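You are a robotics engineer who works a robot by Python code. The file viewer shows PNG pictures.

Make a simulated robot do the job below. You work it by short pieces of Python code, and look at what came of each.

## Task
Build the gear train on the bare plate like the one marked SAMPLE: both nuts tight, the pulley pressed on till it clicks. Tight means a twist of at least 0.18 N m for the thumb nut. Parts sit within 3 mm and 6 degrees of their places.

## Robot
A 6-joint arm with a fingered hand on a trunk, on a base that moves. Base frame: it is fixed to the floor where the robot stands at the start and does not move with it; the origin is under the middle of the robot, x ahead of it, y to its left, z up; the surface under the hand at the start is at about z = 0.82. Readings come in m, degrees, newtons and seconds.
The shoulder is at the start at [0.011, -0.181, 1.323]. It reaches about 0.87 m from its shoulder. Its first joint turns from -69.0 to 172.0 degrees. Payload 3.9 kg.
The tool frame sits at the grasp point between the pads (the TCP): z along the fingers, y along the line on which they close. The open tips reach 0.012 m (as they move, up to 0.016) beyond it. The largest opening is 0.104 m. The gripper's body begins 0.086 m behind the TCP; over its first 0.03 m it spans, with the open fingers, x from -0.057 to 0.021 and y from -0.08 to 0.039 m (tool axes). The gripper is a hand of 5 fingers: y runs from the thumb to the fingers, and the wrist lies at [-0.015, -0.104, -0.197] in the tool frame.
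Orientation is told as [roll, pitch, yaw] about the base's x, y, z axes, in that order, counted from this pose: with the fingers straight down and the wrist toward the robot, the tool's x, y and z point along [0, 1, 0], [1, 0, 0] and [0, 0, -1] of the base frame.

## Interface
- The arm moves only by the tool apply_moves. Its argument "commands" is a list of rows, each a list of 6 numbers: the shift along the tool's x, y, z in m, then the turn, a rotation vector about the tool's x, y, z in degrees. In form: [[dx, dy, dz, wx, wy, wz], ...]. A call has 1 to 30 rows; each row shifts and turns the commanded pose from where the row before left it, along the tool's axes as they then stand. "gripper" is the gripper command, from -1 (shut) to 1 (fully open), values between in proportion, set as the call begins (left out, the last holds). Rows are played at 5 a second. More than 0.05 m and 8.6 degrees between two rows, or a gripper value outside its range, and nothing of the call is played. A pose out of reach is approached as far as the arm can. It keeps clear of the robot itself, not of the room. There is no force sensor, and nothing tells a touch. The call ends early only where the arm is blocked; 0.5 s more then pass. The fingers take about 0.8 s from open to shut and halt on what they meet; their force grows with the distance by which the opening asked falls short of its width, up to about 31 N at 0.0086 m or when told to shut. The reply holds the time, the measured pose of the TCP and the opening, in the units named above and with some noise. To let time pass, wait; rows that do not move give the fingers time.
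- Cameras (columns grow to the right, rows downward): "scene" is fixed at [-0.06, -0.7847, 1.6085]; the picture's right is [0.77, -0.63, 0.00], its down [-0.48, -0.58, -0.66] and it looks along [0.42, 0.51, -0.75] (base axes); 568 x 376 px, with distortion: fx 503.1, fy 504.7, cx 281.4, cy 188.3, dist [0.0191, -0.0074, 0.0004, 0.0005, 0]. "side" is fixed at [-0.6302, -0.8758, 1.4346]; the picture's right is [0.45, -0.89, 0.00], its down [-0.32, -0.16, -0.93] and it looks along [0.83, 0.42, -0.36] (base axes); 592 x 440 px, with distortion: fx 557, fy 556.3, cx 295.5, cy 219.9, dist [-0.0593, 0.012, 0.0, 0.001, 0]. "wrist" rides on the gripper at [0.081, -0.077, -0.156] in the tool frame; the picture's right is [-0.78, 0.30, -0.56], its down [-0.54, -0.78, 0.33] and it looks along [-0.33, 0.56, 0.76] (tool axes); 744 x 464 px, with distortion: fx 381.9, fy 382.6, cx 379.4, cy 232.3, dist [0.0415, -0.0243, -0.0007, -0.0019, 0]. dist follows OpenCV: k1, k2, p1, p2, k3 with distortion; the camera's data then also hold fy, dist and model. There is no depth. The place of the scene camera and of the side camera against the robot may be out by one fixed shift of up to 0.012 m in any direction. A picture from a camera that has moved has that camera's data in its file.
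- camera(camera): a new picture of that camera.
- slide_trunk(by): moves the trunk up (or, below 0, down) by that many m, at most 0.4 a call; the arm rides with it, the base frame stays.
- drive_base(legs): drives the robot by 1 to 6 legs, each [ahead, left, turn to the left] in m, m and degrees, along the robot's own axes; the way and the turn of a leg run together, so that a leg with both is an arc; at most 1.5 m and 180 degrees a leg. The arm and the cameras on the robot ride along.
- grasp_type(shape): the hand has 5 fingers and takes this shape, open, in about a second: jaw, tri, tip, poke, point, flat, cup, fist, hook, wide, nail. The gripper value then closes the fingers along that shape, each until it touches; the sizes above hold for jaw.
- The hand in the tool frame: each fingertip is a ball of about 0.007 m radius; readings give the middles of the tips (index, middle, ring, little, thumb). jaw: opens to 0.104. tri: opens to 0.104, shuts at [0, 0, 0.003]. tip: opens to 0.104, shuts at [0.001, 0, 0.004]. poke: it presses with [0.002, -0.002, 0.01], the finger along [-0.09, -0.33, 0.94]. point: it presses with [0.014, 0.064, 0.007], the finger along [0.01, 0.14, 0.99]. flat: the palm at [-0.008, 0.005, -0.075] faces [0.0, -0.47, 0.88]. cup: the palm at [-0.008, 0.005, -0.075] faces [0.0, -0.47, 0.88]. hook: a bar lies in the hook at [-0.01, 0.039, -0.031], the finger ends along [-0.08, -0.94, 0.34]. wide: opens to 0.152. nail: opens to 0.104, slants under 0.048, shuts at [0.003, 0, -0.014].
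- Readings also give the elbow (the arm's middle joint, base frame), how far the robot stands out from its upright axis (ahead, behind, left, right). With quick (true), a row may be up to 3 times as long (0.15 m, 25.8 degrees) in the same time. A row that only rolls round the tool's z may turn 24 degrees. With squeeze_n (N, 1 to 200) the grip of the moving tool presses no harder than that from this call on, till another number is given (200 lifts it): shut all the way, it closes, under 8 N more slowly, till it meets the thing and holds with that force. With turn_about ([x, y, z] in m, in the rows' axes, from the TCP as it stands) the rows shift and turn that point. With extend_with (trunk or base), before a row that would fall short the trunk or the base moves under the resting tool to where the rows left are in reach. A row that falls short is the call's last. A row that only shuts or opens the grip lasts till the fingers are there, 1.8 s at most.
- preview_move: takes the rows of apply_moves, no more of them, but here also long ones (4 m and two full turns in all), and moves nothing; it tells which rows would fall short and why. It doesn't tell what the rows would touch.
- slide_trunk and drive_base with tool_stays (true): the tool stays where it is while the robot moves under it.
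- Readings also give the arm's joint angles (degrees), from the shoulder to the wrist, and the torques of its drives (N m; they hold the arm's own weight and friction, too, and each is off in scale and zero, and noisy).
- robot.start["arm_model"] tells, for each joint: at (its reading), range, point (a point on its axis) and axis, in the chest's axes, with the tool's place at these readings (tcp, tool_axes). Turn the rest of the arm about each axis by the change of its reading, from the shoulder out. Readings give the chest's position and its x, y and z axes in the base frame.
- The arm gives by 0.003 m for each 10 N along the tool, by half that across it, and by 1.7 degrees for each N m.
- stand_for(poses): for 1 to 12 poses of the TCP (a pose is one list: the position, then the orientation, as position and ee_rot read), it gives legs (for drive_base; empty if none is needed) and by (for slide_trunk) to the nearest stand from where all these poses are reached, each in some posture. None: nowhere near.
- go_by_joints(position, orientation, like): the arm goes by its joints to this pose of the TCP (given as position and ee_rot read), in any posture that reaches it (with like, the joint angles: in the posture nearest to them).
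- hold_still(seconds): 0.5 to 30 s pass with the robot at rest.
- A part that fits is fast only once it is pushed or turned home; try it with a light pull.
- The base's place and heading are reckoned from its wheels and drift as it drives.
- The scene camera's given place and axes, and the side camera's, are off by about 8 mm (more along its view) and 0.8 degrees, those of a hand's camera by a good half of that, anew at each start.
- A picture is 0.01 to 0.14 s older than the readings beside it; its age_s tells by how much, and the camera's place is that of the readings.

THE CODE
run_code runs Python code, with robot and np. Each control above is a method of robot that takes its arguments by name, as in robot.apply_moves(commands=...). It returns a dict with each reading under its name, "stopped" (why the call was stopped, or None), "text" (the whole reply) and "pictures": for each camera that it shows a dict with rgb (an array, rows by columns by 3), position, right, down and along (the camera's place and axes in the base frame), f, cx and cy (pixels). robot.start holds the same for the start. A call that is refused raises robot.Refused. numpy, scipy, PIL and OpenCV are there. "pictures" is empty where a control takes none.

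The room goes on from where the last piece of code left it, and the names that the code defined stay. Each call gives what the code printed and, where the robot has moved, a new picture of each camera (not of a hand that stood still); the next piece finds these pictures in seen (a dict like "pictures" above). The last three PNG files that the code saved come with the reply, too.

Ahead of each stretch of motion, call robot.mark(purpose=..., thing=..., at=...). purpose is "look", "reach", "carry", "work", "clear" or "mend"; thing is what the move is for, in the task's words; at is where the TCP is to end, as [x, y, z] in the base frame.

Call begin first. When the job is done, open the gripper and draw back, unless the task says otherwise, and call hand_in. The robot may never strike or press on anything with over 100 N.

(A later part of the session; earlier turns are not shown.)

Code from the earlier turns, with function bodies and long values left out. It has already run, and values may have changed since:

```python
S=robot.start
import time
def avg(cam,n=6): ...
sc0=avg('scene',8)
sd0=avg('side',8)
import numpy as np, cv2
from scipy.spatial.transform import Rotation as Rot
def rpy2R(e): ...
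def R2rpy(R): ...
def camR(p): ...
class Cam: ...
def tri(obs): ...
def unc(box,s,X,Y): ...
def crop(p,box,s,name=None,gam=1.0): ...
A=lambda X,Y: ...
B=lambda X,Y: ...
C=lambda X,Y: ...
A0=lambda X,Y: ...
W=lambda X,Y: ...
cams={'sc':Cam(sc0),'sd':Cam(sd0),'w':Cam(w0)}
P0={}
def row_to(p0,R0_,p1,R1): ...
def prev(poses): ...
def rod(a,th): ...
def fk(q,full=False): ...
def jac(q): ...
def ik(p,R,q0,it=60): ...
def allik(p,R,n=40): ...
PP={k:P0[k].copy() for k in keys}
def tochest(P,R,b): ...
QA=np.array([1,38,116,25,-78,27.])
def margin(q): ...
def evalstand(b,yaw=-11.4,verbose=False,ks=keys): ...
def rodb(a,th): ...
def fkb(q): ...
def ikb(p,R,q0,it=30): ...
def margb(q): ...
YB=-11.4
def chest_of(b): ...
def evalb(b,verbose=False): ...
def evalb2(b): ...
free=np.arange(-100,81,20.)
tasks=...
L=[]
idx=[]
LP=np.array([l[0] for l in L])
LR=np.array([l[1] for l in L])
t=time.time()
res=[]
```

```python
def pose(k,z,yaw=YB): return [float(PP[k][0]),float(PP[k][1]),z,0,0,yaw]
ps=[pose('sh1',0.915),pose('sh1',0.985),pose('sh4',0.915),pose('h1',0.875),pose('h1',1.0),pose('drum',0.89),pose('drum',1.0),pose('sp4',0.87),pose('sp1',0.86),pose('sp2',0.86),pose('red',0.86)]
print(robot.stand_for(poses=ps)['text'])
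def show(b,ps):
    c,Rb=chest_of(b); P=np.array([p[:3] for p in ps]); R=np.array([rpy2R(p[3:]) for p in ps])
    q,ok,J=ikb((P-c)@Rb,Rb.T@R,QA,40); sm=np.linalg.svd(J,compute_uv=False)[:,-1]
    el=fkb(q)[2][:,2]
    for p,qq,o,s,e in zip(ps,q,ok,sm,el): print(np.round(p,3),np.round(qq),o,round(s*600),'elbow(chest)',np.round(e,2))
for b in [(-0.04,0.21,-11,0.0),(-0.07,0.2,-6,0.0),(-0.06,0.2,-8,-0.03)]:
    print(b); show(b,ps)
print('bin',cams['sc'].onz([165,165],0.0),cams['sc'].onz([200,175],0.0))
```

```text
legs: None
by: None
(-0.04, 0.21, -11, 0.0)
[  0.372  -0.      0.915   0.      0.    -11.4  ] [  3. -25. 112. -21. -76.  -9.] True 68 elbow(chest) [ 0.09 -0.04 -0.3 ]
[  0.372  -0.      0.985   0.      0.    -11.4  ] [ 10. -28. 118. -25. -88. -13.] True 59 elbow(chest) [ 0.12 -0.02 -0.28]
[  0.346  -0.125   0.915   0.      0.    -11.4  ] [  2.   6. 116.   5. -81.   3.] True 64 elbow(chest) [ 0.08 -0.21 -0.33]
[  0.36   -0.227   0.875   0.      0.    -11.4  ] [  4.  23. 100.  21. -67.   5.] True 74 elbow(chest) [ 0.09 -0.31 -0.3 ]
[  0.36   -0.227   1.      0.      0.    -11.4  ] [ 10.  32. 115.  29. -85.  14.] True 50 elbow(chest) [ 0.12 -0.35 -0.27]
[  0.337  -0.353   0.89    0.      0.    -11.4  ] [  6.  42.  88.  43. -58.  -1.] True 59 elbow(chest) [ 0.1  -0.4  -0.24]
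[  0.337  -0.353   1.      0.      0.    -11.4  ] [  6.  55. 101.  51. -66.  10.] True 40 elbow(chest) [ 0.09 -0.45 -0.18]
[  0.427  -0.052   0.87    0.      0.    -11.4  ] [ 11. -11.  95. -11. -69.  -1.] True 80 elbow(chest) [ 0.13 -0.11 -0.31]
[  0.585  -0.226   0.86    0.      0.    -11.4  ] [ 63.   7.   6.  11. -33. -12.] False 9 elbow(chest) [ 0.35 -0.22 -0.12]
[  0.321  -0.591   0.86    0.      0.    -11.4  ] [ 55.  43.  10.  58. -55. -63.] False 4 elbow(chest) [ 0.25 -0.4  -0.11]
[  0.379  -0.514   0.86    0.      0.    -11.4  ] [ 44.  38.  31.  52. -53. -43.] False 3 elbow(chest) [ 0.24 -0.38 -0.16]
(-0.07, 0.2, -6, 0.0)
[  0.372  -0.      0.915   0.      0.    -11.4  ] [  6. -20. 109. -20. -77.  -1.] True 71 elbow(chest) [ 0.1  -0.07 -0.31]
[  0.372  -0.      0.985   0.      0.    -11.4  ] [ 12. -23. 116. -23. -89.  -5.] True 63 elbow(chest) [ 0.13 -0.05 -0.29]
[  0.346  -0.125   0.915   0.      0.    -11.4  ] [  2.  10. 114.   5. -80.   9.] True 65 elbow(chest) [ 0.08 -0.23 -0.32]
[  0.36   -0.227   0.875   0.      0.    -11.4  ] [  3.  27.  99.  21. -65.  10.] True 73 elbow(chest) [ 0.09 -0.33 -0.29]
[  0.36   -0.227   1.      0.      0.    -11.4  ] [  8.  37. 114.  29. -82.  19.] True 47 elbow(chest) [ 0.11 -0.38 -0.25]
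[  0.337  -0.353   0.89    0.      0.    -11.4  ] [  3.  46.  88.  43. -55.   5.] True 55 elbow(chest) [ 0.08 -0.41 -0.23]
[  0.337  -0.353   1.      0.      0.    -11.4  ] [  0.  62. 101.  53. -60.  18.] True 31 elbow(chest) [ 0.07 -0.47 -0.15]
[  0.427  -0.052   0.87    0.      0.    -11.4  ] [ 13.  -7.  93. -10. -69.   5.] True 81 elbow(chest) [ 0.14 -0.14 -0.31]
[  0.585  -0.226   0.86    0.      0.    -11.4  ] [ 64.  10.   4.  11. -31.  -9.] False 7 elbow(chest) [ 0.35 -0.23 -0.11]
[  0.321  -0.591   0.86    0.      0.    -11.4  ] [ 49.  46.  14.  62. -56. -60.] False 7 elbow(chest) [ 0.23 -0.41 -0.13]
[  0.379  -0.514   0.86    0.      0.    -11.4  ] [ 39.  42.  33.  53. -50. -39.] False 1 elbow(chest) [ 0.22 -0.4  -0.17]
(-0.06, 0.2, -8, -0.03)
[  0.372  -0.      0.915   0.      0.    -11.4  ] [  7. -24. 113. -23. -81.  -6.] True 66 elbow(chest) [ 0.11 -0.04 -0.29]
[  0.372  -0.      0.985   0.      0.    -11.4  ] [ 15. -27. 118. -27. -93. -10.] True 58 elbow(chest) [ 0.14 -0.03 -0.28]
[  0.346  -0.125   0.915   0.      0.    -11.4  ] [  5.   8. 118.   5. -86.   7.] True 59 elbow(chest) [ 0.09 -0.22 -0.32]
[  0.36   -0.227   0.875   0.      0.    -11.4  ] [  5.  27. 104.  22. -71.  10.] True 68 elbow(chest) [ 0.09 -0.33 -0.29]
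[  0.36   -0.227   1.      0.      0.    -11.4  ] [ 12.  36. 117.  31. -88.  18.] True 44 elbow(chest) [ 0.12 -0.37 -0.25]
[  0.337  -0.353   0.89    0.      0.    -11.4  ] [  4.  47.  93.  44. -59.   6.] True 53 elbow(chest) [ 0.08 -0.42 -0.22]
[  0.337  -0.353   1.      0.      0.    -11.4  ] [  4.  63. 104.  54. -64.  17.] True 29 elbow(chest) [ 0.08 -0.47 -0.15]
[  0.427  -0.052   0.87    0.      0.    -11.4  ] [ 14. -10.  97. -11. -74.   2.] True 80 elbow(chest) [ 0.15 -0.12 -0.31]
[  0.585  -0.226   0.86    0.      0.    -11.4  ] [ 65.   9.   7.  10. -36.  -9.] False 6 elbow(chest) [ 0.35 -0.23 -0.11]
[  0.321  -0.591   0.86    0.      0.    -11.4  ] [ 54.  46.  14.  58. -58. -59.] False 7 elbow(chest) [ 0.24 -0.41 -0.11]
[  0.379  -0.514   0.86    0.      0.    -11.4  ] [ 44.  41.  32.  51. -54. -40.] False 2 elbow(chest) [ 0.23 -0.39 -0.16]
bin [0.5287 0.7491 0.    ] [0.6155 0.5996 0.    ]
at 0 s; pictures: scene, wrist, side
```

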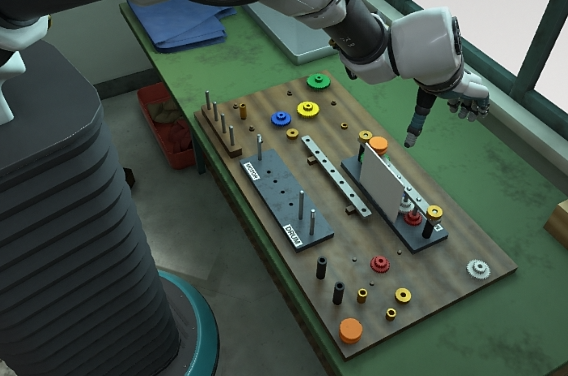

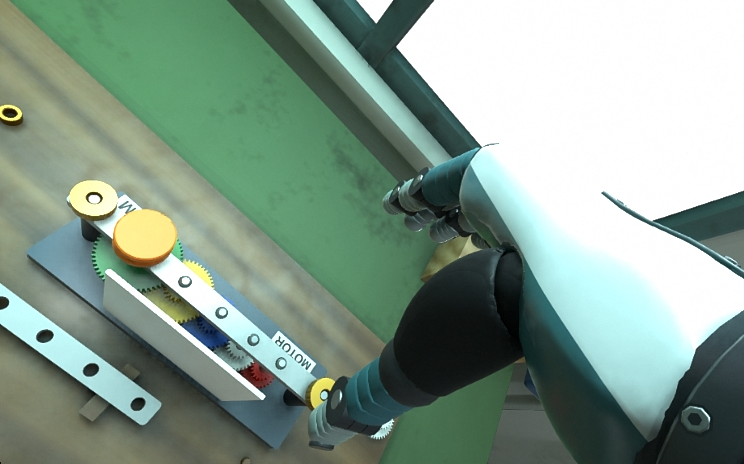

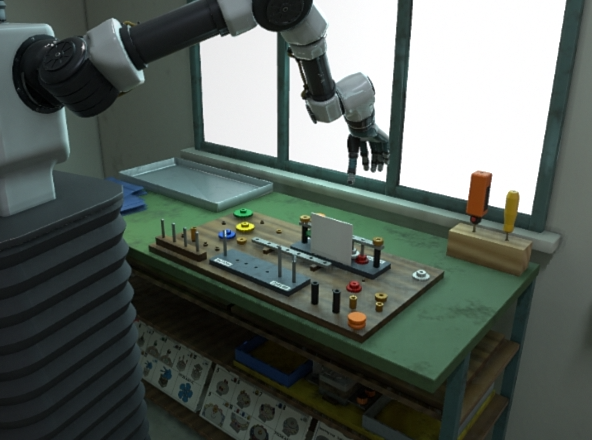

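```python
ch=np.array(S['chest position']); Rch=np.array(S['chest axes']).T
t=time.time()
for q in [[5,j2,100,0,-70,5] for j2 in (-10,-5,0,5,10,15)]+[[j1,j2,e,0,-j1-e+37,5] for j1,e in ((-10,110),(20,90),(35,60)) for j2 in (-15,-8,0,8)]:
    p,R=fk(q); p=ch+Rch@p; e=R2rpy(Rch@R)
    r=robot.stand_for(poses=[[float(x) for x in np.r_[p,e]]])
    print(q,np.round(p,3),np.round(e),r['text'].replace('\n','; '),round(time.time()-t))
```

```text
[5, -10, 100, 0, -70, 5] [ 0.468 -0.135  0.844] [13.  3. -3.] legs: [[0.0, 0.075, 0.0]]; by: 0.0 0
[5, -5, 100, 0, -70, 5] [ 0.468 -0.18   0.842] [ 8.  3. -3.] legs: [[0.0, 0.075, 0.0]]; by: 0.0 1
[5, 0, 100, 0, -70, 5] [ 0.468 -0.225  0.844] [ 3.  2. -4.] legs: []; by: 0.0 1
[5, 5, 100, 0, -70, 5] [ 0.468 -0.27   0.85 ] [-2.  2. -5.] legs: []; by: 0.0 2
[5, 10, 100, 0, -70, 5] [ 0.467 -0.314  0.859] [-7.  1. -5.] legs: []; by: 0.0 2
[5, 15, 100, 0, -70, 5] [ 0.466 -0.357  0.873] [-12.   1.  -6.] legs: []; by: 0.0 2
[-10, -15, 110, 0, -63, 5] [ 0.392 -0.112  0.821] [18.  2. -6.] legs: [[0.0, 0.075, 0.0]]; by: 0.0 3
[-10, -8, 110, 0, -63, 5] [ 0.391 -0.165  0.815] [11.  1. -5.] legs: [[0.0, 0.075, 0.0]]; by: 0.0 3
[-10, 0, 110, 0, -63, 5] [ 0.391 -0.225  0.817] [ 3.  0. -4.] legs: []; by: -0.1 4
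[-10, 8, 110, 0, -63, 5] [ 0.393 -0.285  0.827] [-5. -0. -3.] legs: []; by: 0.0 4
[20, -15, 90, 0, -73, 5] [ 0.549 -0.073  0.907] [17.  1.  1.] legs: [[0.0, 0.075, 0.0]]; by: 0.0 4
[20, -8, 90, 0, -73, 5] [ 0.552 -0.144  0.899] [11.  1. -1.] legs: []; by: 0.0 5
[20, 0, 90, 0, -73, 5] [ 0.552 -0.225  0.899] [ 3.  0. -4.] legs: []; by: 0.0 5
[20, 8, 90, 0, -73, 5] [ 0.548 -0.306  0.91 ] [-4. -0. -7.] legs: []; by: 0.0 6
[35, -15, 60, 0, -58, 5] [ 0.627 -0.035  0.878] [15.  0.  5.] legs: [[0.075, 0.075, 0.0]]; by: 0.0 6
[35, -8, 60, 0, -58, 5] [ 0.634 -0.123  0.868] [10.  0.  1.] legs: []; by: -0.2 6
[35, 0, 60, 0, -58, 5] [ 0.635 -0.225  0.867] [ 3.  0. -4.] legs: [[0.075, 0.0, 0.0]]; by: 0.0 7
[35, 8, 60, 0, -58, 5] [ 0.627 -0.326  0.878] [-4. -0. -9.] legs: [[0.075, 0.0, 0.0]]; by: 0.0 7
at 0 s; pictures: scene, wrist, side
```

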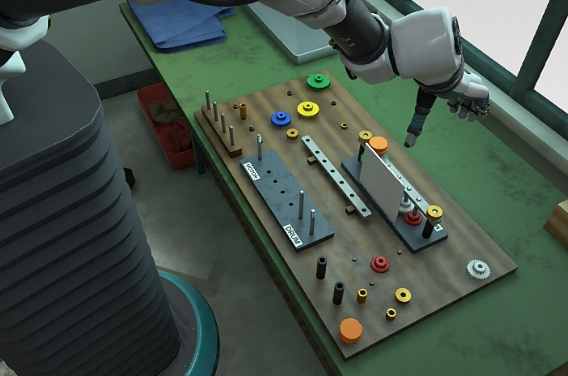

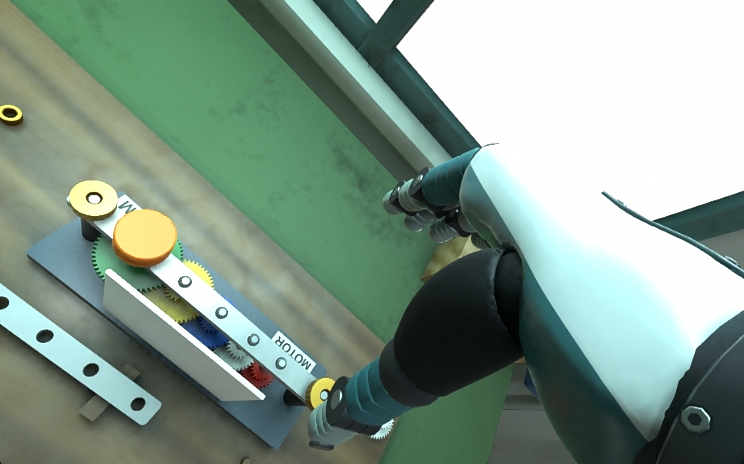

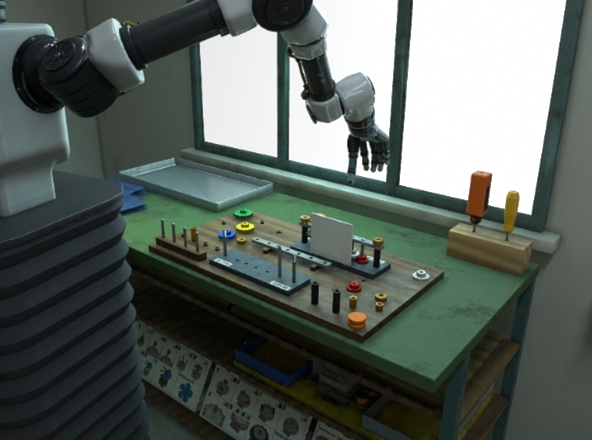

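```python
def marg2(q,ok,J):
    sm=np.linalg.svd(J,compute_uv=False)[:,-1]
    j2lim=np.clip(0-(q[:,0]-5)*0.45,-9,6)
    return np.where(ok,np.min(np.c_[margb(q),sm*600,(q[:,1]-j2lim)*1.5],1),-50)
def mk(tasks):
    L=[];idx=[]
    for k,(z0,z1,yw) in tasks.items():
        for y in yw:
            for z in (z0,z1): L.append((np.r_[PP[k.split('_')[0]][:2],z],rpy2R([0,0,y])))
            idx.append((k,y))
    return np.array([l[0] for l in L]),np.array([l[1] for l in L]),idx
def ev(T,b):
    LP,LR,idx=T; c,Rb=chest_of(b); m=marg2(*ikb((LP-c)@Rb,Rb.T@LR,QA,22)).reshape(-1,2).min(1)
    out={}
    for (k,y),v in zip(idx,m): out.setdefault(k,[]).append((v,y))
    return {k:max(v) for k,v in out.items()}
def search(tasks,hds,bxs,bys,tzs,top=8):
    T=mk(tasks);res=[]
    for hd in hds:
      for bx in bxs:
        for by in bys:
            if 0.98*bx-0.198*by>0.0: continue
            os_={tz:ev(T,(bx,by,hd,tz)) for tz in tzs}
            o={k:max((os_[tz][k][0],tz,os_[tz][k][1]) for tz in os_) for k in tasks}
            v=np.array([x[0] for x in o.values()])
            res.append((v.min()+0.05*np.minimum(v,30).mean(),(bx,by,hd),o))
    res.sort(key=lambda r:-r[0])
    for r in res[:top]: print(round(r[0],1),np.array(r[1]),' '.join('%s:%d@%.2f,%d'%(k,*v) for k,v in r[2].items()))
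y0=np.array([YB]); fr=YB+np.arange(-60,61,30.)
t=time.time()
search({'sh1':(0.915,0.975,y0),'sh4':(0.915,0.975,y0),'h1':(0.92,0.975,y0),'h4':(0.92,0.975,y0),'drum':(0.89,0.99,y0),'sp4':(0.87,0.95,fr),'sp1':(0.86,0.93,fr)},(-11,0,10,20),(-0.2,-0.15,-0.1,-0.05,0),(0.15,0.2,0.25,0.3,0.35),(0,-0.1))
print(time.time()-t)
search({'h1':(0.875,0.97,y0),'h4':(0.88,0.98,y0),'sp2':(0.86,0.93,fr),'sp3':(0.86,0.93,fr),'red':(0.86,0.93,fr),'white':(0.86,0.93,fr)},(-20,-11,0,10),(-0.15,-0.1,-0.05,0),(-0.1,-0.05,0,0.05,0.1),(0,-0.1))
print(time.time()-t)
search({'studM':(0.89,0.99,y0),'studD':(0.89,0.99,y0),'green':(0.86,0.92,fr),'blue':(0.86,0.93,fr),'slB':(0.89,0.96,fr),'pul':(0.86,0.93,fr),'nutB':(0.86,0.93,fr),'b3':(0.87,0.97,y0)},(-20,-11,0,10),(-0.1,-0.05,0,0.03),(0,0.05,0.1,0.15,0.2,0.25),(0,-0.12))
print(time.time()-t)
```

```text
0.6 [  0.    0.3 -11. ] sh1:0@-0.10,-11 sh4:20@0.00,-11 h1:36@0.00,-11 h4:32@0.00,-11 drum:30@0.00,-11 sp4:27@0.00,18 sp1:31@-0.10,-41
-10.6 [-0.1  0.2  0. ] sh1:-11@-0.10,-11 sh4:23@0.00,-11 h1:33@0.00,-11 h4:25@0.00,-11 drum:13@0.00,-11 sp4:23@0.00,48 sp1:17@-0.10,-11
-19.0 [ -0.05   0.25 -11.  ] sh1:-19@-0.10,-11 sh4:20@0.00,-11 h1:37@0.00,-11 h4:47@0.00,-11 drum:45@0.00,-11 sp4:17@0.00,48 sp1:6@-0.10,-41
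-25.5 [  0.     0.25 -11.  ] sh1:-26@-0.10,-11 sh4:15@0.00,-11 h1:28@0.00,-11 h4:26@0.00,-11 drum:21@0.00,-11 sp4:16@0.00,48 sp1:33@-0.10,-11
-29.0 [-0.1   0.15  0.  ] sh1:-29@-0.10,-11 sh4:6@0.00,-11 h1:29@0.00,-11 h4:30@0.00,-11 drum:14@0.00,-11 sp4:21@0.00,48 sp1:32@-0.10,-11
-40.8 [ -0.05   0.2  -11.  ] sh1:-41@-0.10,-11 sh4:3@0.00,-11 h1:31@0.00,-11 h4:40@0.00,-11 drum:44@0.00,-11 sp4:15@0.00,48 sp1:23@-0.10,-11
-49.1 [-0.2   0.25 10.  ] sh1:27@0.00,-11 sh4:40@0.00,-11 h1:41@0.00,-11 h4:30@0.00,-11 drum:26@0.00,-11 sp4:41@0.00,18 sp1:-50@0.00,48
-49.1 [-0.15  0.3   0.  ] sh1:19@0.00,-11 sh4:38@0.00,-11 h1:47@0.00,-11 h4:38@0.00,-11 drum:30@-0.10,-11 sp4:37@0.00,18 sp1:-50@0.00,48
7.502554655075073
Traceback (most recent call last):
  File "code13", line 34, in <module>
    search({'h1':(0.875,0.97,y0),'h4':(0.88,0.98,y0),'sp2':(0.86,0.93,fr),'sp3':(0.86,0.93,fr),'red':(0.86,0.93,fr),'white':(0.86,0.93,fr)},(-20,-11,0,10),(-0.15,-0.1,-0.05,0),(-0.1,-0.05,0,0.05,0.1),(0,-0.1))
    ~~~~~~^^^^^^^^^^^^^^^^^^^^^^^^^^^^^^^^^^^^^^^^^^^^^^^^^^^^^^^^^^^^^^^^^^^^^^^^^^^^^^^^^^^^^^^^^^^^^^^^^^^^^^^^^^^^^^^^^^^^^^^^^^^^^^^^^^^^^^^^^^^^^^^^^^^^^^^^^^^^^^^^^^^^^^^^^^^^^^^^^^^^^^^^^^^^^^^^^^^^^^^
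  File "code13", line 19, in search
    T=mk(tasks);res=[]
  File "code13", line 10, in mk
    for z in (z0,z1): L.append((np.r_[PP[k.split('_')[0]][:2],z],rpy2R([0,0,y])))
                                      ~~^^^^^^^^^^^^^^^^^
KeyError: 'sp3'
at 0 s; pictures: none, as the robot has not moved
```

```python
PP['sp3']=P0['sp3'].copy(); PP['sh2']=P0['sh2'].copy(); PP['sh3']=P0['sh3'].copy()
t=time.time()
search({'sh1':(0.915,0.975,y0),'h4':(0.92,0.975,y0),'drum':(0.89,0.99,y0),'sp4':(0.87,0.95,fr),'sp1':(0.86,0.91,fr)},(-11,-5,0,5,10),(-0.2,-0.16,-0.12,-0.08,-0.04,0),(0.2,0.24,0.28,0.32,0.36),(0,-0.08,-0.16))
print(time.time()-t)
search({'h1':(0.875,0.97,y0),'h4':(0.88,0.98,y0),'sp2':(0.86,0.93,fr),'sp3':(0.86,0.93,fr),'red':(0.86,0.93,fr),'white':(0.86,0.93,fr),'sp1':(0.86,0.91,fr)},(-20,-11,0,10),(-0.15,-0.1,-0.05,0),(-0.1,-0.05,0,0.05,0.1),(0,-0.1))
print(time.time()-t)
search({'studM':(0.89,0.99,y0),'studD':(0.89,0.99,y0),'green':(0.86,0.92,fr),'blue':(0.86,0.93,fr),'slB':(0.89,0.96,fr),'pul':(0.86,0.93,fr),'nutB':(0.86,0.93,fr),'b3':(0.87,0.97,y0)},(-20,-11,0,10),(-0.1,-0.05,0,0.03),(0,0.05,0.1,0.15,0.2,0.25),(0,-0.12))
print(time.time()-t)
```

```text
17.9 [  0.     0.36 -11.  ] sh1:16@0.00,-11 h4:35@0.00,-11 drum:27@-0.08,-11 sp4:34@0.00,18 sp1:19@-0.16,-41
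14.0 [-0.04  0.32 -5.  ] sh1:12@0.00,-11 h4:26@0.00,-11 drum:25@0.00,-11 sp4:35@0.00,18 sp1:23@-0.16,-41
10.3 [ 0.    0.36 -5.  ] sh1:15@0.00,-11 h4:9@0.00,-11 drum:17@0.00,-11 sp4:36@0.00,18 sp1:35@-0.16,-41
10.0 [-0.08  0.28  0.  ] sh1:9@0.00,-11 h4:11@0.00,-11 drum:9@0.00,-11 sp4:35@0.00,18 sp1:19@-0.16,-41
6.6 [  0.     0.32 -11.  ] sh1:5@-0.08,-11 h4:34@0.00,-11 drum:32@0.00,-11 sp4:30@0.00,18 sp1:35@-0.16,-41
4.0 [-0.04  0.28 -5.  ] sh1:3@-0.08,-11 h4:17@0.00,-11 drum:12@0.00,-11 sp4:30@0.00,18 sp1:37@-0.16,-41
-3.1 [-0.08  0.24 -5.  ] sh1:-4@-0.16,-11 h4:39@0.00,-11 drum:35@0.00,-11 sp4:22@0.00,18 sp1:21@-0.16,-41
-4.5 [ -0.04   0.28 -11.  ] sh1:-5@-0.16,-11 h4:46@0.00,-11 drum:42@0.00,-11 sp4:22@0.00,18 sp1:24@-0.16,-41
18.18809700012207
-5.1 [-0.1  -0.05 10.  ] h1:-5@-0.10,-11 h4:13@0.00,-11 sp2:16@0.00,48 sp3:13@0.00,-71 red:34@0.00,-41 white:37@-0.10,-41 sp1:29@-0.10,48
-11.4 [-0.15 -0.1  10.  ] h1:-12@-0.10,-11 h4:7@0.00,-11 sp2:27@0.00,48 sp3:28@0.00,-41 red:44@0.00,-11 white:30@-0.10,-41 sp1:19@-0.10,18
-11.8 [-0.05  0.    0.  ] h1:-12@-0.10,-11 h4:12@0.00,-11 sp2:35@0.00,-71 sp3:29@0.00,-71 red:43@0.00,-41 white:32@-0.10,-41 sp1:24@-0.10,48
-23.3 [-0.1  -0.05  0.  ] h1:-24@-0.10,-11 h4:2@0.00,-11 sp2:43@0.00,-41 sp3:36@0.00,48 red:50@0.00,18 white:24@-0.10,-41 sp1:12@-0.10,48
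-24.2 [-0.1 -0.1 10. ] h1:-24@-0.10,-11 h4:0@0.00,-11 sp2:24@0.00,-71 sp3:17@0.00,-71 red:35@0.00,-41 white:40@-0.10,-11 sp1:26@-0.10,48
-35.1 [-0.05 -0.05  0.  ] h1:-35@-0.10,-11 h4:-1@0.00,-11 sp2:28@0.00,48 sp3:21@0.00,-71 red:41@0.00,48 white:39@-0.10,-11 sp1:17@-0.10,48
-40.9 [  0   0 -11] h1:-41@0.00,-11 h4:-1@-0.10,-11 sp2:42@0.00,-41 sp3:35@0.00,48 red:46@0.00,18 white:41@-0.10,-41 sp1:8@0.00,48
-41.3 [-0.1 -0.1  0. ] h1:-41@0.00,-11 h4:-11@-0.10,-11 sp2:39@0.00,48 sp3:37@0.00,48 red:46@0.00,18 white:40@-0.10,-41 sp1:9@-0.10,48
25.925270795822144
8.2 [  0.    0.2 -11. ] studM:19@0.00,-11 studD:7@0.00,-11 green:8@0.00,18 blue:21@0.00,48 slB:35@0.00,-71 pul:37@0.00,-71 nutB:26@-0.12,-71 b3:39@0.00,-11
0.9 [ -0.05   0.15 -11.  ] studM:6@0.00,-11 studD:40@0.00,-11 green:0@-0.12,18 blue:17@0.00,48 slB:38@0.00,-41 pul:47@0.00,-71 nutB:34@-0.12,-71 b3:37@0.00,-11
-3.7 [  0.03   0.2  -20.  ] studM:9@0.00,-11 studD:44@0.00,-11 green:-4@0.00,18 blue:15@0.00,48 slB:44@0.00,-41 pul:40@0.00,-71 nutB:24@-0.12,-71 b3:35@0.00,-11
-6.1 [  0.03   0.15 -20.  ] studM:-6@-0.12,-11 studD:34@0.00,-11 green:-6@-0.12,48 blue:5@0.00,48 slB:41@0.00,-41 pul:46@0.00,-71 nutB:39@-0.12,-41 b3:27@0.00,-11
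-6.7 [ -0.05   0.1  -11.  ] studM:-4@-0.12,-11 studD:32@0.00,-11 green:-7@-0.12,18 blue:7@0.00,48 slB:34@0.00,-41 pul:42@0.00,-71 nutB:38@-0.12,-41 b3:28@0.00,-11
-13.5 [  0.     0.15 -20.  ] studM:-3@-0.12,-11 studD:38@0.00,-11 green:-14@-0.12,18 blue:3@0.00,48 slB:49@0.00,-41 pul:46@0.00,-71 nutB:39@-0.12,-41 b3:26@0.00,-11
-25.2 [  0.    0.1 -20. ] studM:-25@-0.12,-11 studD:30@0.00,-11 green:-22@-0.12,18 blue:-7@0.00,48 slB:43@0.00,-11 pul:50@0.00,-41 nutB:41@0.00,-41 b3:15@0.00,-11
-25.4 [ -0.05   0.05 -11.  ] studM:-25@-0.12,-11 studD:26@0.00,-11 green:-14@-0.12,18 blue:-2@0.00,48 slB:33@0.00,-41 pul:36@0.00,-71 nutB:49@0.00,-41 b3:17@0.00,-11
34.03383827209473
at 0 s; pictures: none, as the robot has not moved
```

```python
crop(sc0,(0,0,260,376),3.5,'a.png',gam=0.6)
crop(sd0,(0,0,300,440),3,'b.png',gam=0.6)
print(cams['sc'].onz([130,180],0.0),cams['sc'].onz([130,180],0.8),cams['sc'].onz([110,110],0.0),cams['sc'].onz([200,172],0.0))
for b in [(0,0.36,-11.4,0.0),(-0.02,0.37,-11.4,-0.05)]:
    print(b); show(b,[pose('sh1',0.915),pose('sh1',0.975),pose('sh4',0.915),pose('sh4',1.04),pose('h1',0.92),pose('h4',0.92),pose('h4',0.98),pose('drum',0.89),pose('drum',1.0),pose('sp4',0.87),pose('sp1',0.86),pose('sp1',0.86,-41)])
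```

```text
[0.3655 0.7666 0.    ] [ 0.1539 -0.005   0.8   ] [0.5134 1.2482 0.    ] [0.6254 0.6147 0.    ]
(0, 0.36, -11.4, 0.0)
[  0.372  -0.      0.915   0.      0.    -11.4  ] [ -0.  13. 117.  11. -79.   6.] True 61 elbow(chest) [ 0.07 -0.25 -0.32]
[  0.372  -0.      0.975   0.      0.    -11.4  ] [  4.  16. 124.  13. -90.   9.] True 49 elbow(chest) [ 0.09 -0.27 -0.31]
[  0.346  -0.125   0.915   0.      0.    -11.4  ] [ -6.  43. 109.  35. -62.  15.] True 51 elbow(chest) [ 0.04 -0.4  -0.24]
[  0.346  -0.125   1.04    0.      0.    -11.4  ] [-11.  74. 122.  50. -57.  37.] True 7 elbow(chest) [ 0.05 -0.5  -0.09]
[  0.36   -0.227   0.92    0.      0.    -11.4  ] [  5.  49.  90.  50. -58.   0.] True 51 elbow(chest) [ 0.09 -0.43 -0.21]
[  0.341  -0.319   0.92    0.      0.    -11.4  ] [ 16.  52.  69.  62. -57. -20.] True 39 elbow(chest) [ 0.12 -0.44 -0.18]
[  0.341  -0.319   0.98    0.      0.    -11.4  ] [ 14.  59.  76.  65. -61. -13.] True 36 elbow(chest) [ 0.11 -0.46 -0.16]
[  0.337  -0.353   0.89    0.      0.    -11.4  ] [ 28.  48.  48.  62. -56. -36.] True 26 elbow(chest) [ 0.17 -0.42 -0.18]
[  0.337  -0.353   1.      0.      0.    -11.4  ] [ 23.  59.  67.  66. -65. -21.] True 32 elbow(chest) [ 0.13 -0.46 -0.15]
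[  0.427  -0.052   0.87    0.      0.    -11.4  ] [  9.  16.  96.  15. -68.   2.] True 79 elbow(chest) [ 0.12 -0.27 -0.31]
[  0.585  -0.226   0.86    0.      0.    -11.4  ] [ 61.  19.  12.  27. -40. -29.] False 13 elbow(chest) [ 0.33 -0.28 -0.12]
[  0.585  -0.226   0.86    0.      0.    -41.   ] [ 64.  14.   1.  -5. -29.  21.] False 6 elbow(chest) [ 0.34 -0.26 -0.11]
(-0.02, 0.37, -11.4, -0.05)
[  0.372  -0.      0.915   0.      0.    -11.4  ] [  7.  15. 118.  13. -88.   7.] True 56 elbow(chest) [ 0.11 -0.26 -0.31]
[  0.372  -0.      0.975   0.      0.    -11.4  ] [ 13.  17. 124.  16. -98.  10.] True 45 elbow(chest) [ 0.14 -0.28 -0.3 ]
[  0.346  -0.125   0.915   0.      0.    -11.4  ] [  0.  47. 110.  39. -68.  16.] True 45 elbow(chest) [ 0.07 -0.42 -0.22]
[  0.346  -0.125   1.04    0.      0.    -11.4  ] [  6.  66. 119.  54. -74.  28.] True 18 elbow(chest) [ 0.08 -0.48 -0.13]
[  0.36   -0.227   0.92    0.      0.    -11.4  ] [ 12.  51.  90.  51. -65.  -0.] True 48 elbow(chest) [ 0.11 -0.43 -0.2 ]
[  0.341  -0.319   0.92    0.      0.    -11.4  ] [ 23.  53.  67.  60. -64. -20.] True 38 elbow(chest) [ 0.15 -0.44 -0.17]
[  0.341  -0.319   0.98    0.      0.    -11.4  ] [ 25.  57.  73.  62. -69. -15.] True 36 elbow(chest) [ 0.14 -0.45 -0.15]
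[  0.337  -0.353   0.89    0.      0.    -11.4  ] [ 35.  49.  48.  58. -62. -35.] True 25 elbow(chest) [ 0.19 -0.43 -0.16]
[  0.337  -0.353   1.      0.      0.    -11.4  ] [ 36.  56.  62.  60. -74. -24.] True 31 elbow(chest) [ 0.17 -0.45 -0.13]
[  0.427  -0.052   0.87    0.      0.    -11.4  ] [ 15.  17.  98.  17. -75.   2.] True 77 elbow(chest) [ 0.15 -0.28 -0.3 ]
[  0.585  -0.226   0.86    0.      0.    -11.4  ] [ 71.  19.   2.  25. -37. -31.] False 1 elbow(chest) [ 0.34 -0.29 -0.07]
[  0.585  -0.226   0.86    0.      0.    -41.   ] [ 68.  15.   1.  -5. -34.  19.] False 6 elbow(chest) [ 0.35 -0.26 -0.09]
at 0 s; pictures: a.png, b.png
```

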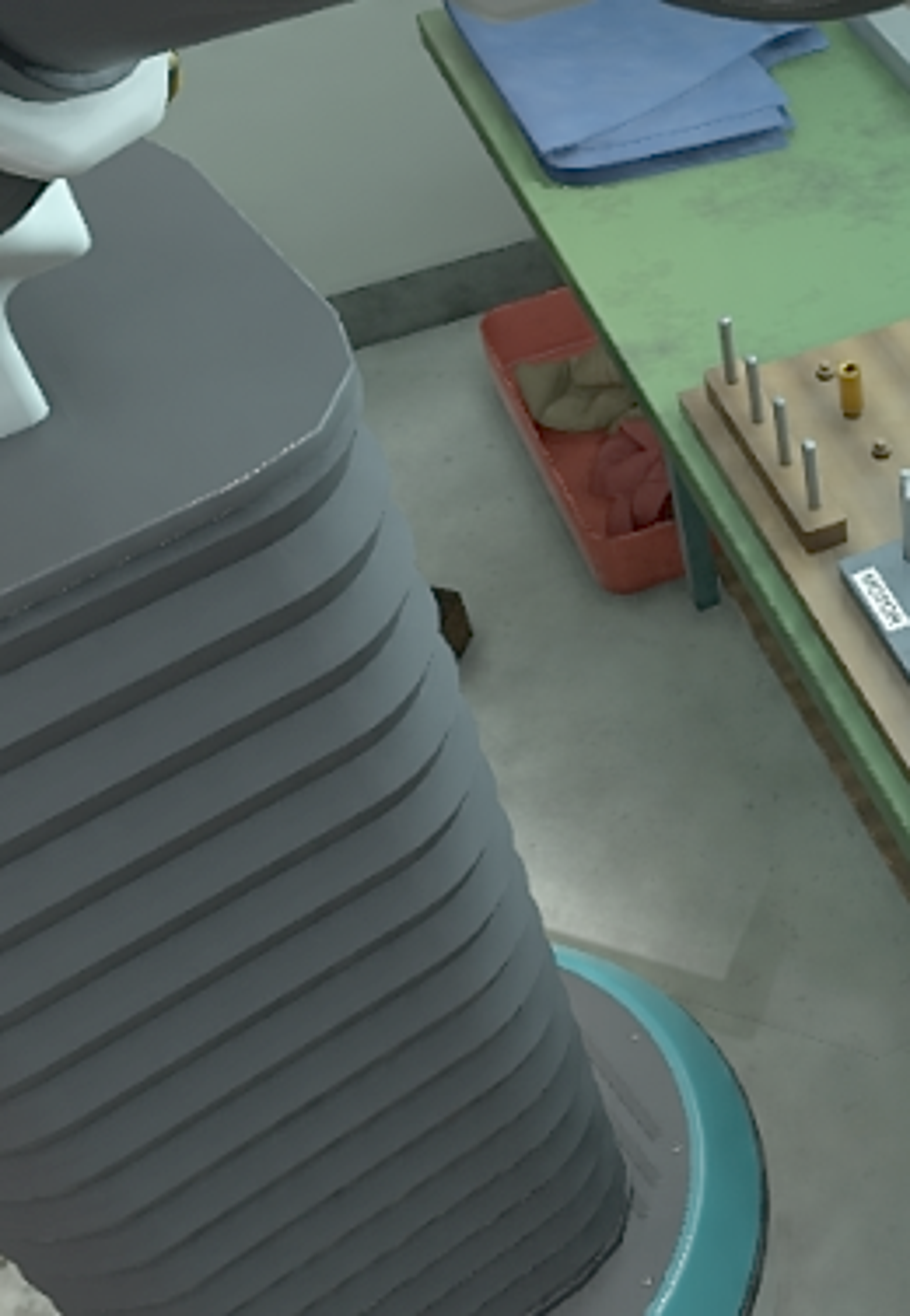

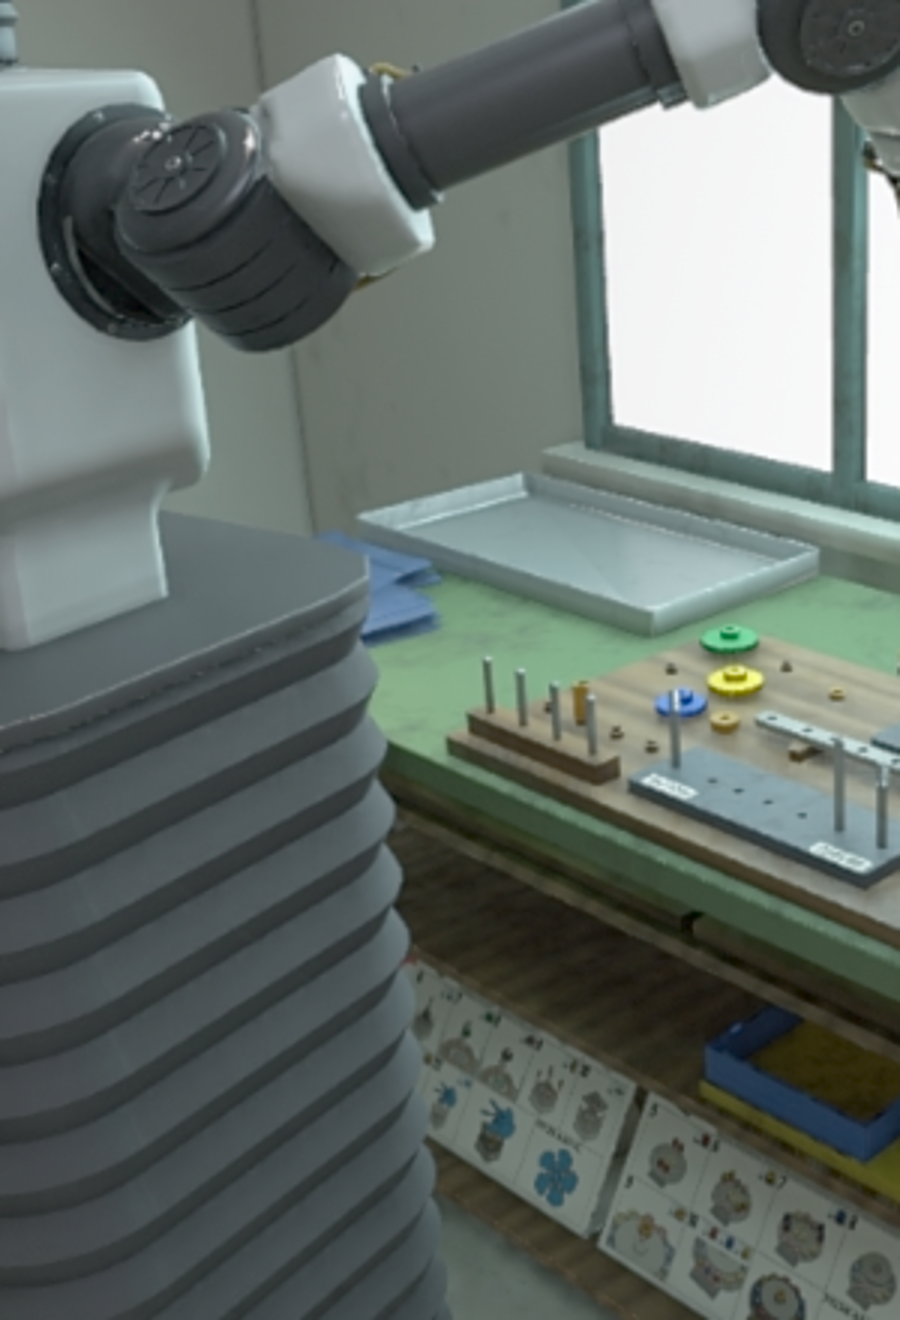

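```python
LOG=[]
def rd(r,quiet=False):
    global last
    if 'position' in r and r['position'] is not None: last={k:v for k,v in r.items() if k!='pictures'}; LOG.append(last)
    if not quiet: print(r['text'])
    return r
robot.mark(purpose='reach',thing='shaft',at=[0.345,-0.125,1.0])
r=rd(robot.drive_base(legs=[[-0.055,0.195,-11.5]]))
w1=avg('wrist',3); w1['rd']=last
sc1=avg('scene',2)
crop(sc1,(0,0,260,376),3,'a.png',gam=0.6)
```

```text
time_s: 5.9
position: [0.4344, -0.4018, 1.0673]
ee_rot: [0.2, 0.1, -8.0]
finger_gap: 0.1039
shape: jaw
fingertips: [[0.0056, 0.0579, 0.0026], [-0.0114, 0.0585, 0.0041], [-0.0274, 0.0589, 0.0004], [-0.043, 0.0569, -0.0189], [0.0003, -0.059, 0.0018]]
joint angles: [-41.6, 127.0, 0.0, 97.8, 82.9, -8.9, 44.5]
joint torques: [12.04, 10.15, 0.42, -3.27, -0.46, 0.54, 0.03]
elbow: [0.0715, -0.3227, 1.4528]
trunk travel left (down, up): [-0.425, 0.032]
robot x, y, heading: [-0.0261, 0.1408, -8.0]
stands out: [0.611, 0.309, 0.284, 0.535]
chest position: [-0.0498, 0.1357, 1.3219]
chest axes: [[0.99, -0.1408, -0.0103], [0.1409, 0.99, 0.005], [0.0095, -0.0064, 0.9999]]
stopped in leg 1: the robot was blocked (the scanner: something stands in the base's way); the commanded pose is now the measured one
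at 6 s; pictures: scene, wrist, side, a.png
```

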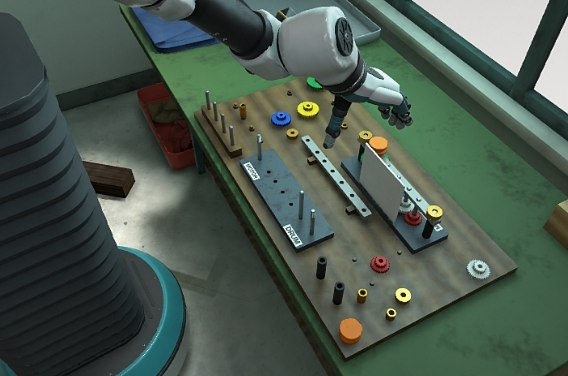

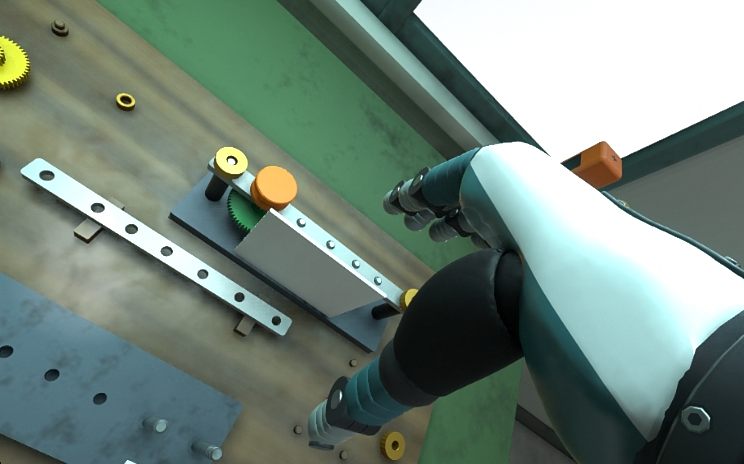

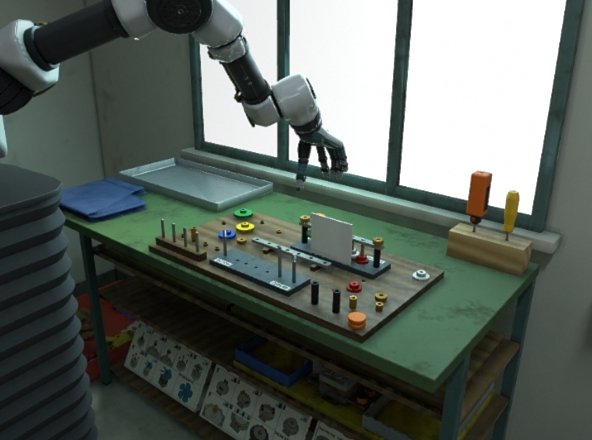

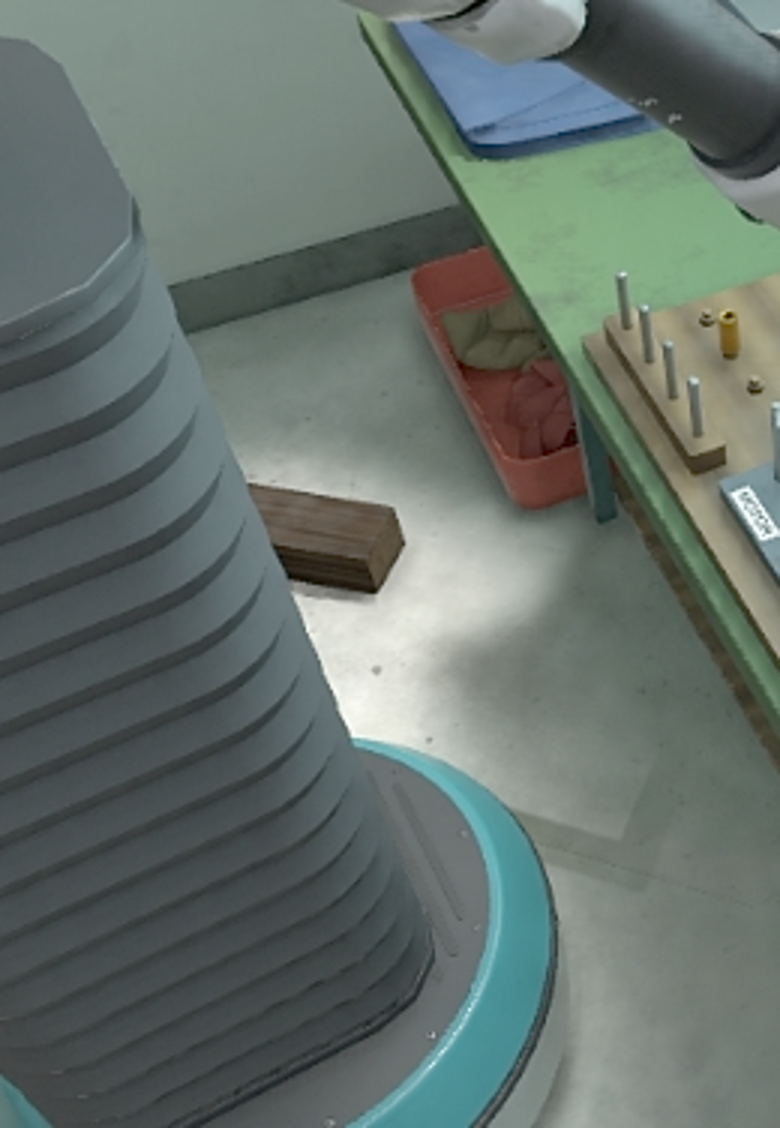

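```python
print([cams['sc'].onz(p,0.0) for p in ([125,197],[97,192],[135,180])])
yy=YB+np.array([0,20,40.])
search({'sh1':(0.915,0.965,yy),'sh4':(0.915,0.975,y0),'h1':(0.92,0.975,y0),'h4':(0.92,0.975,YB+np.array([0,-15,15.])),'drum':(0.89,0.98,YB+np.array([0,-15,15.])),'sp4':(0.87,0.95,fr)},(-5,0,5,10,15,20,25),(-0.3,-0.25,-0.2,-0.15,-0.1,-0.06,-0.026),(0.02,0.08,0.14),(0.03,-0.05),top=20)
crop(sc1,(0,250,160,376),6,'a.png',gam=0.5);crop(sc0,(0,250,160,376),6,'b.png',gam=0.5)
```

```text
[array([0.3031, 0.6932, 0.    ]), array([0.2249, 0.7932, 0.    ]), array([0.3821, 0.7529, 0.    ])]
39.9 [-0.3   0.14 20.  ] sh1:42@0.03,28 sh4:40@0.03,-11 h1:50@0.03,-11 h4:44@0.03,-26 drum:38@0.03,-26 sp4:40@-0.05,18
33.9 [-0.3   0.14 15.  ] sh1:32@0.03,28 sh4:40@0.03,-11 h1:48@0.03,-11 h4:48@0.03,-26 drum:42@-0.05,-26 sp4:37@-0.05,18
33.2 [-0.25  0.14 15.  ] sh1:31@0.03,28 sh4:36@0.03,-11 h1:46@0.03,-11 h4:47@0.03,-26 drum:41@0.03,-26 sp4:36@0.03,18
32.1 [-0.3   0.08 20.  ] sh1:30@0.03,28 sh4:37@0.03,-11 h1:44@0.03,-11 h4:47@0.03,-11 drum:46@0.03,-26 sp4:37@-0.05,18
31.1 [-0.3   0.02 25.  ] sh1:29@-0.05,28 sh4:33@0.03,-11 h1:41@0.03,-11 h4:43@0.03,-26 drum:39@0.03,-26 sp4:36@-0.05,18
30.1 [-0.3   0.08 25.  ] sh1:40@0.03,28 sh4:37@0.03,-11 h1:47@0.03,-11 h4:37@0.03,-26 drum:28@0.03,-26 sp4:41@0.03,18
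28.5 [-0.25  0.08 20.  ] sh1:27@0.03,28 sh4:31@0.03,-11 h1:43@0.03,-11 h4:38@0.03,-26 drum:27@0.03,-26 sp4:39@0.03,48
26.3 [-0.25  0.14 10.  ] sh1:24@-0.05,28 sh4:30@0.03,-11 h1:43@0.03,-11 h4:51@0.03,-11 drum:49@0.03,-26 sp4:30@-0.05,18
26.0 [-0.3   0.14 10.  ] sh1:24@-0.05,28 sh4:33@0.03,-11 h1:47@0.03,-11 h4:45@0.03,-26 drum:41@-0.05,-11 sp4:28@-0.05,18
24.0 [-0.3   0.08 15.  ] sh1:22@-0.05,28 sh4:30@0.03,-11 h1:43@0.03,-11 h4:49@0.03,-11 drum:47@0.03,-26 sp4:28@-0.05,18
22.8 [-0.25  0.08 15.  ] sh1:21@-0.05,28 sh4:24@0.03,-11 h1:40@0.03,-11 h4:50@0.03,-11 drum:46@0.03,-26 sp4:29@0.03,48
21.8 [-0.3   0.02 20.  ] sh1:20@-0.05,28 sh4:26@0.03,-11 h1:40@0.03,-11 h4:52@0.03,3 drum:50@0.03,-11 sp4:29@-0.05,48
21.6 [-0.2   0.14 10.  ] sh1:20@-0.05,28 sh4:26@0.03,-11 h1:42@0.03,-11 h4:47@0.03,-26 drum:42@0.03,-26 sp4:34@0.03,48
21.1 [-0.3   0.14 25.  ] sh1:43@0.03,28 sh4:42@0.03,-11 h1:42@0.03,-11 h4:29@0.03,-26 drum:19@0.03,3 sp4:43@0.03,-11
19.0 [-0.25  0.02 20.  ] sh1:17@-0.05,28 sh4:19@0.03,-11 h1:36@0.03,-11 h4:43@0.03,-11 drum:40@0.03,-26 sp4:33@0.03,48
17.9 [-0.2   0.08 15.  ] sh1:16@-0.05,28 sh4:18@0.03,-11 h1:38@0.03,-11 h4:38@0.03,-26 drum:25@0.03,-26 sp4:35@0.03,48
17.4 [-0.25  0.14 20.  ] sh1:38@0.03,28 sh4:38@0.03,-11 h1:44@0.03,-11 h4:27@0.03,-26 drum:16@0.03,-26 sp4:44@0.03,18
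16.1 [-0.25  0.14  5.  ] sh1:14@-0.05,28 sh4:25@-0.05,-11 h1:43@0.03,-11 h4:48@0.03,-11 drum:47@0.03,-26 sp4:25@-0.05,48
15.2 [-0.2   0.14  5.  ] sh1:13@-0.05,28 sh4:19@-0.05,-11 h1:40@0.03,-11 h4:51@0.03,3 drum:51@0.03,-11 sp4:27@0.03,48
14.6 [-0.3   0.08 10.  ] sh1:13@-0.05,28 sh4:23@-0.05,-11 h1:40@0.03,-11 h4:48@0.03,-11 drum:46@0.03,-26 sp4:19@-0.05,18
at 6 s; pictures: a.png, b.png
```

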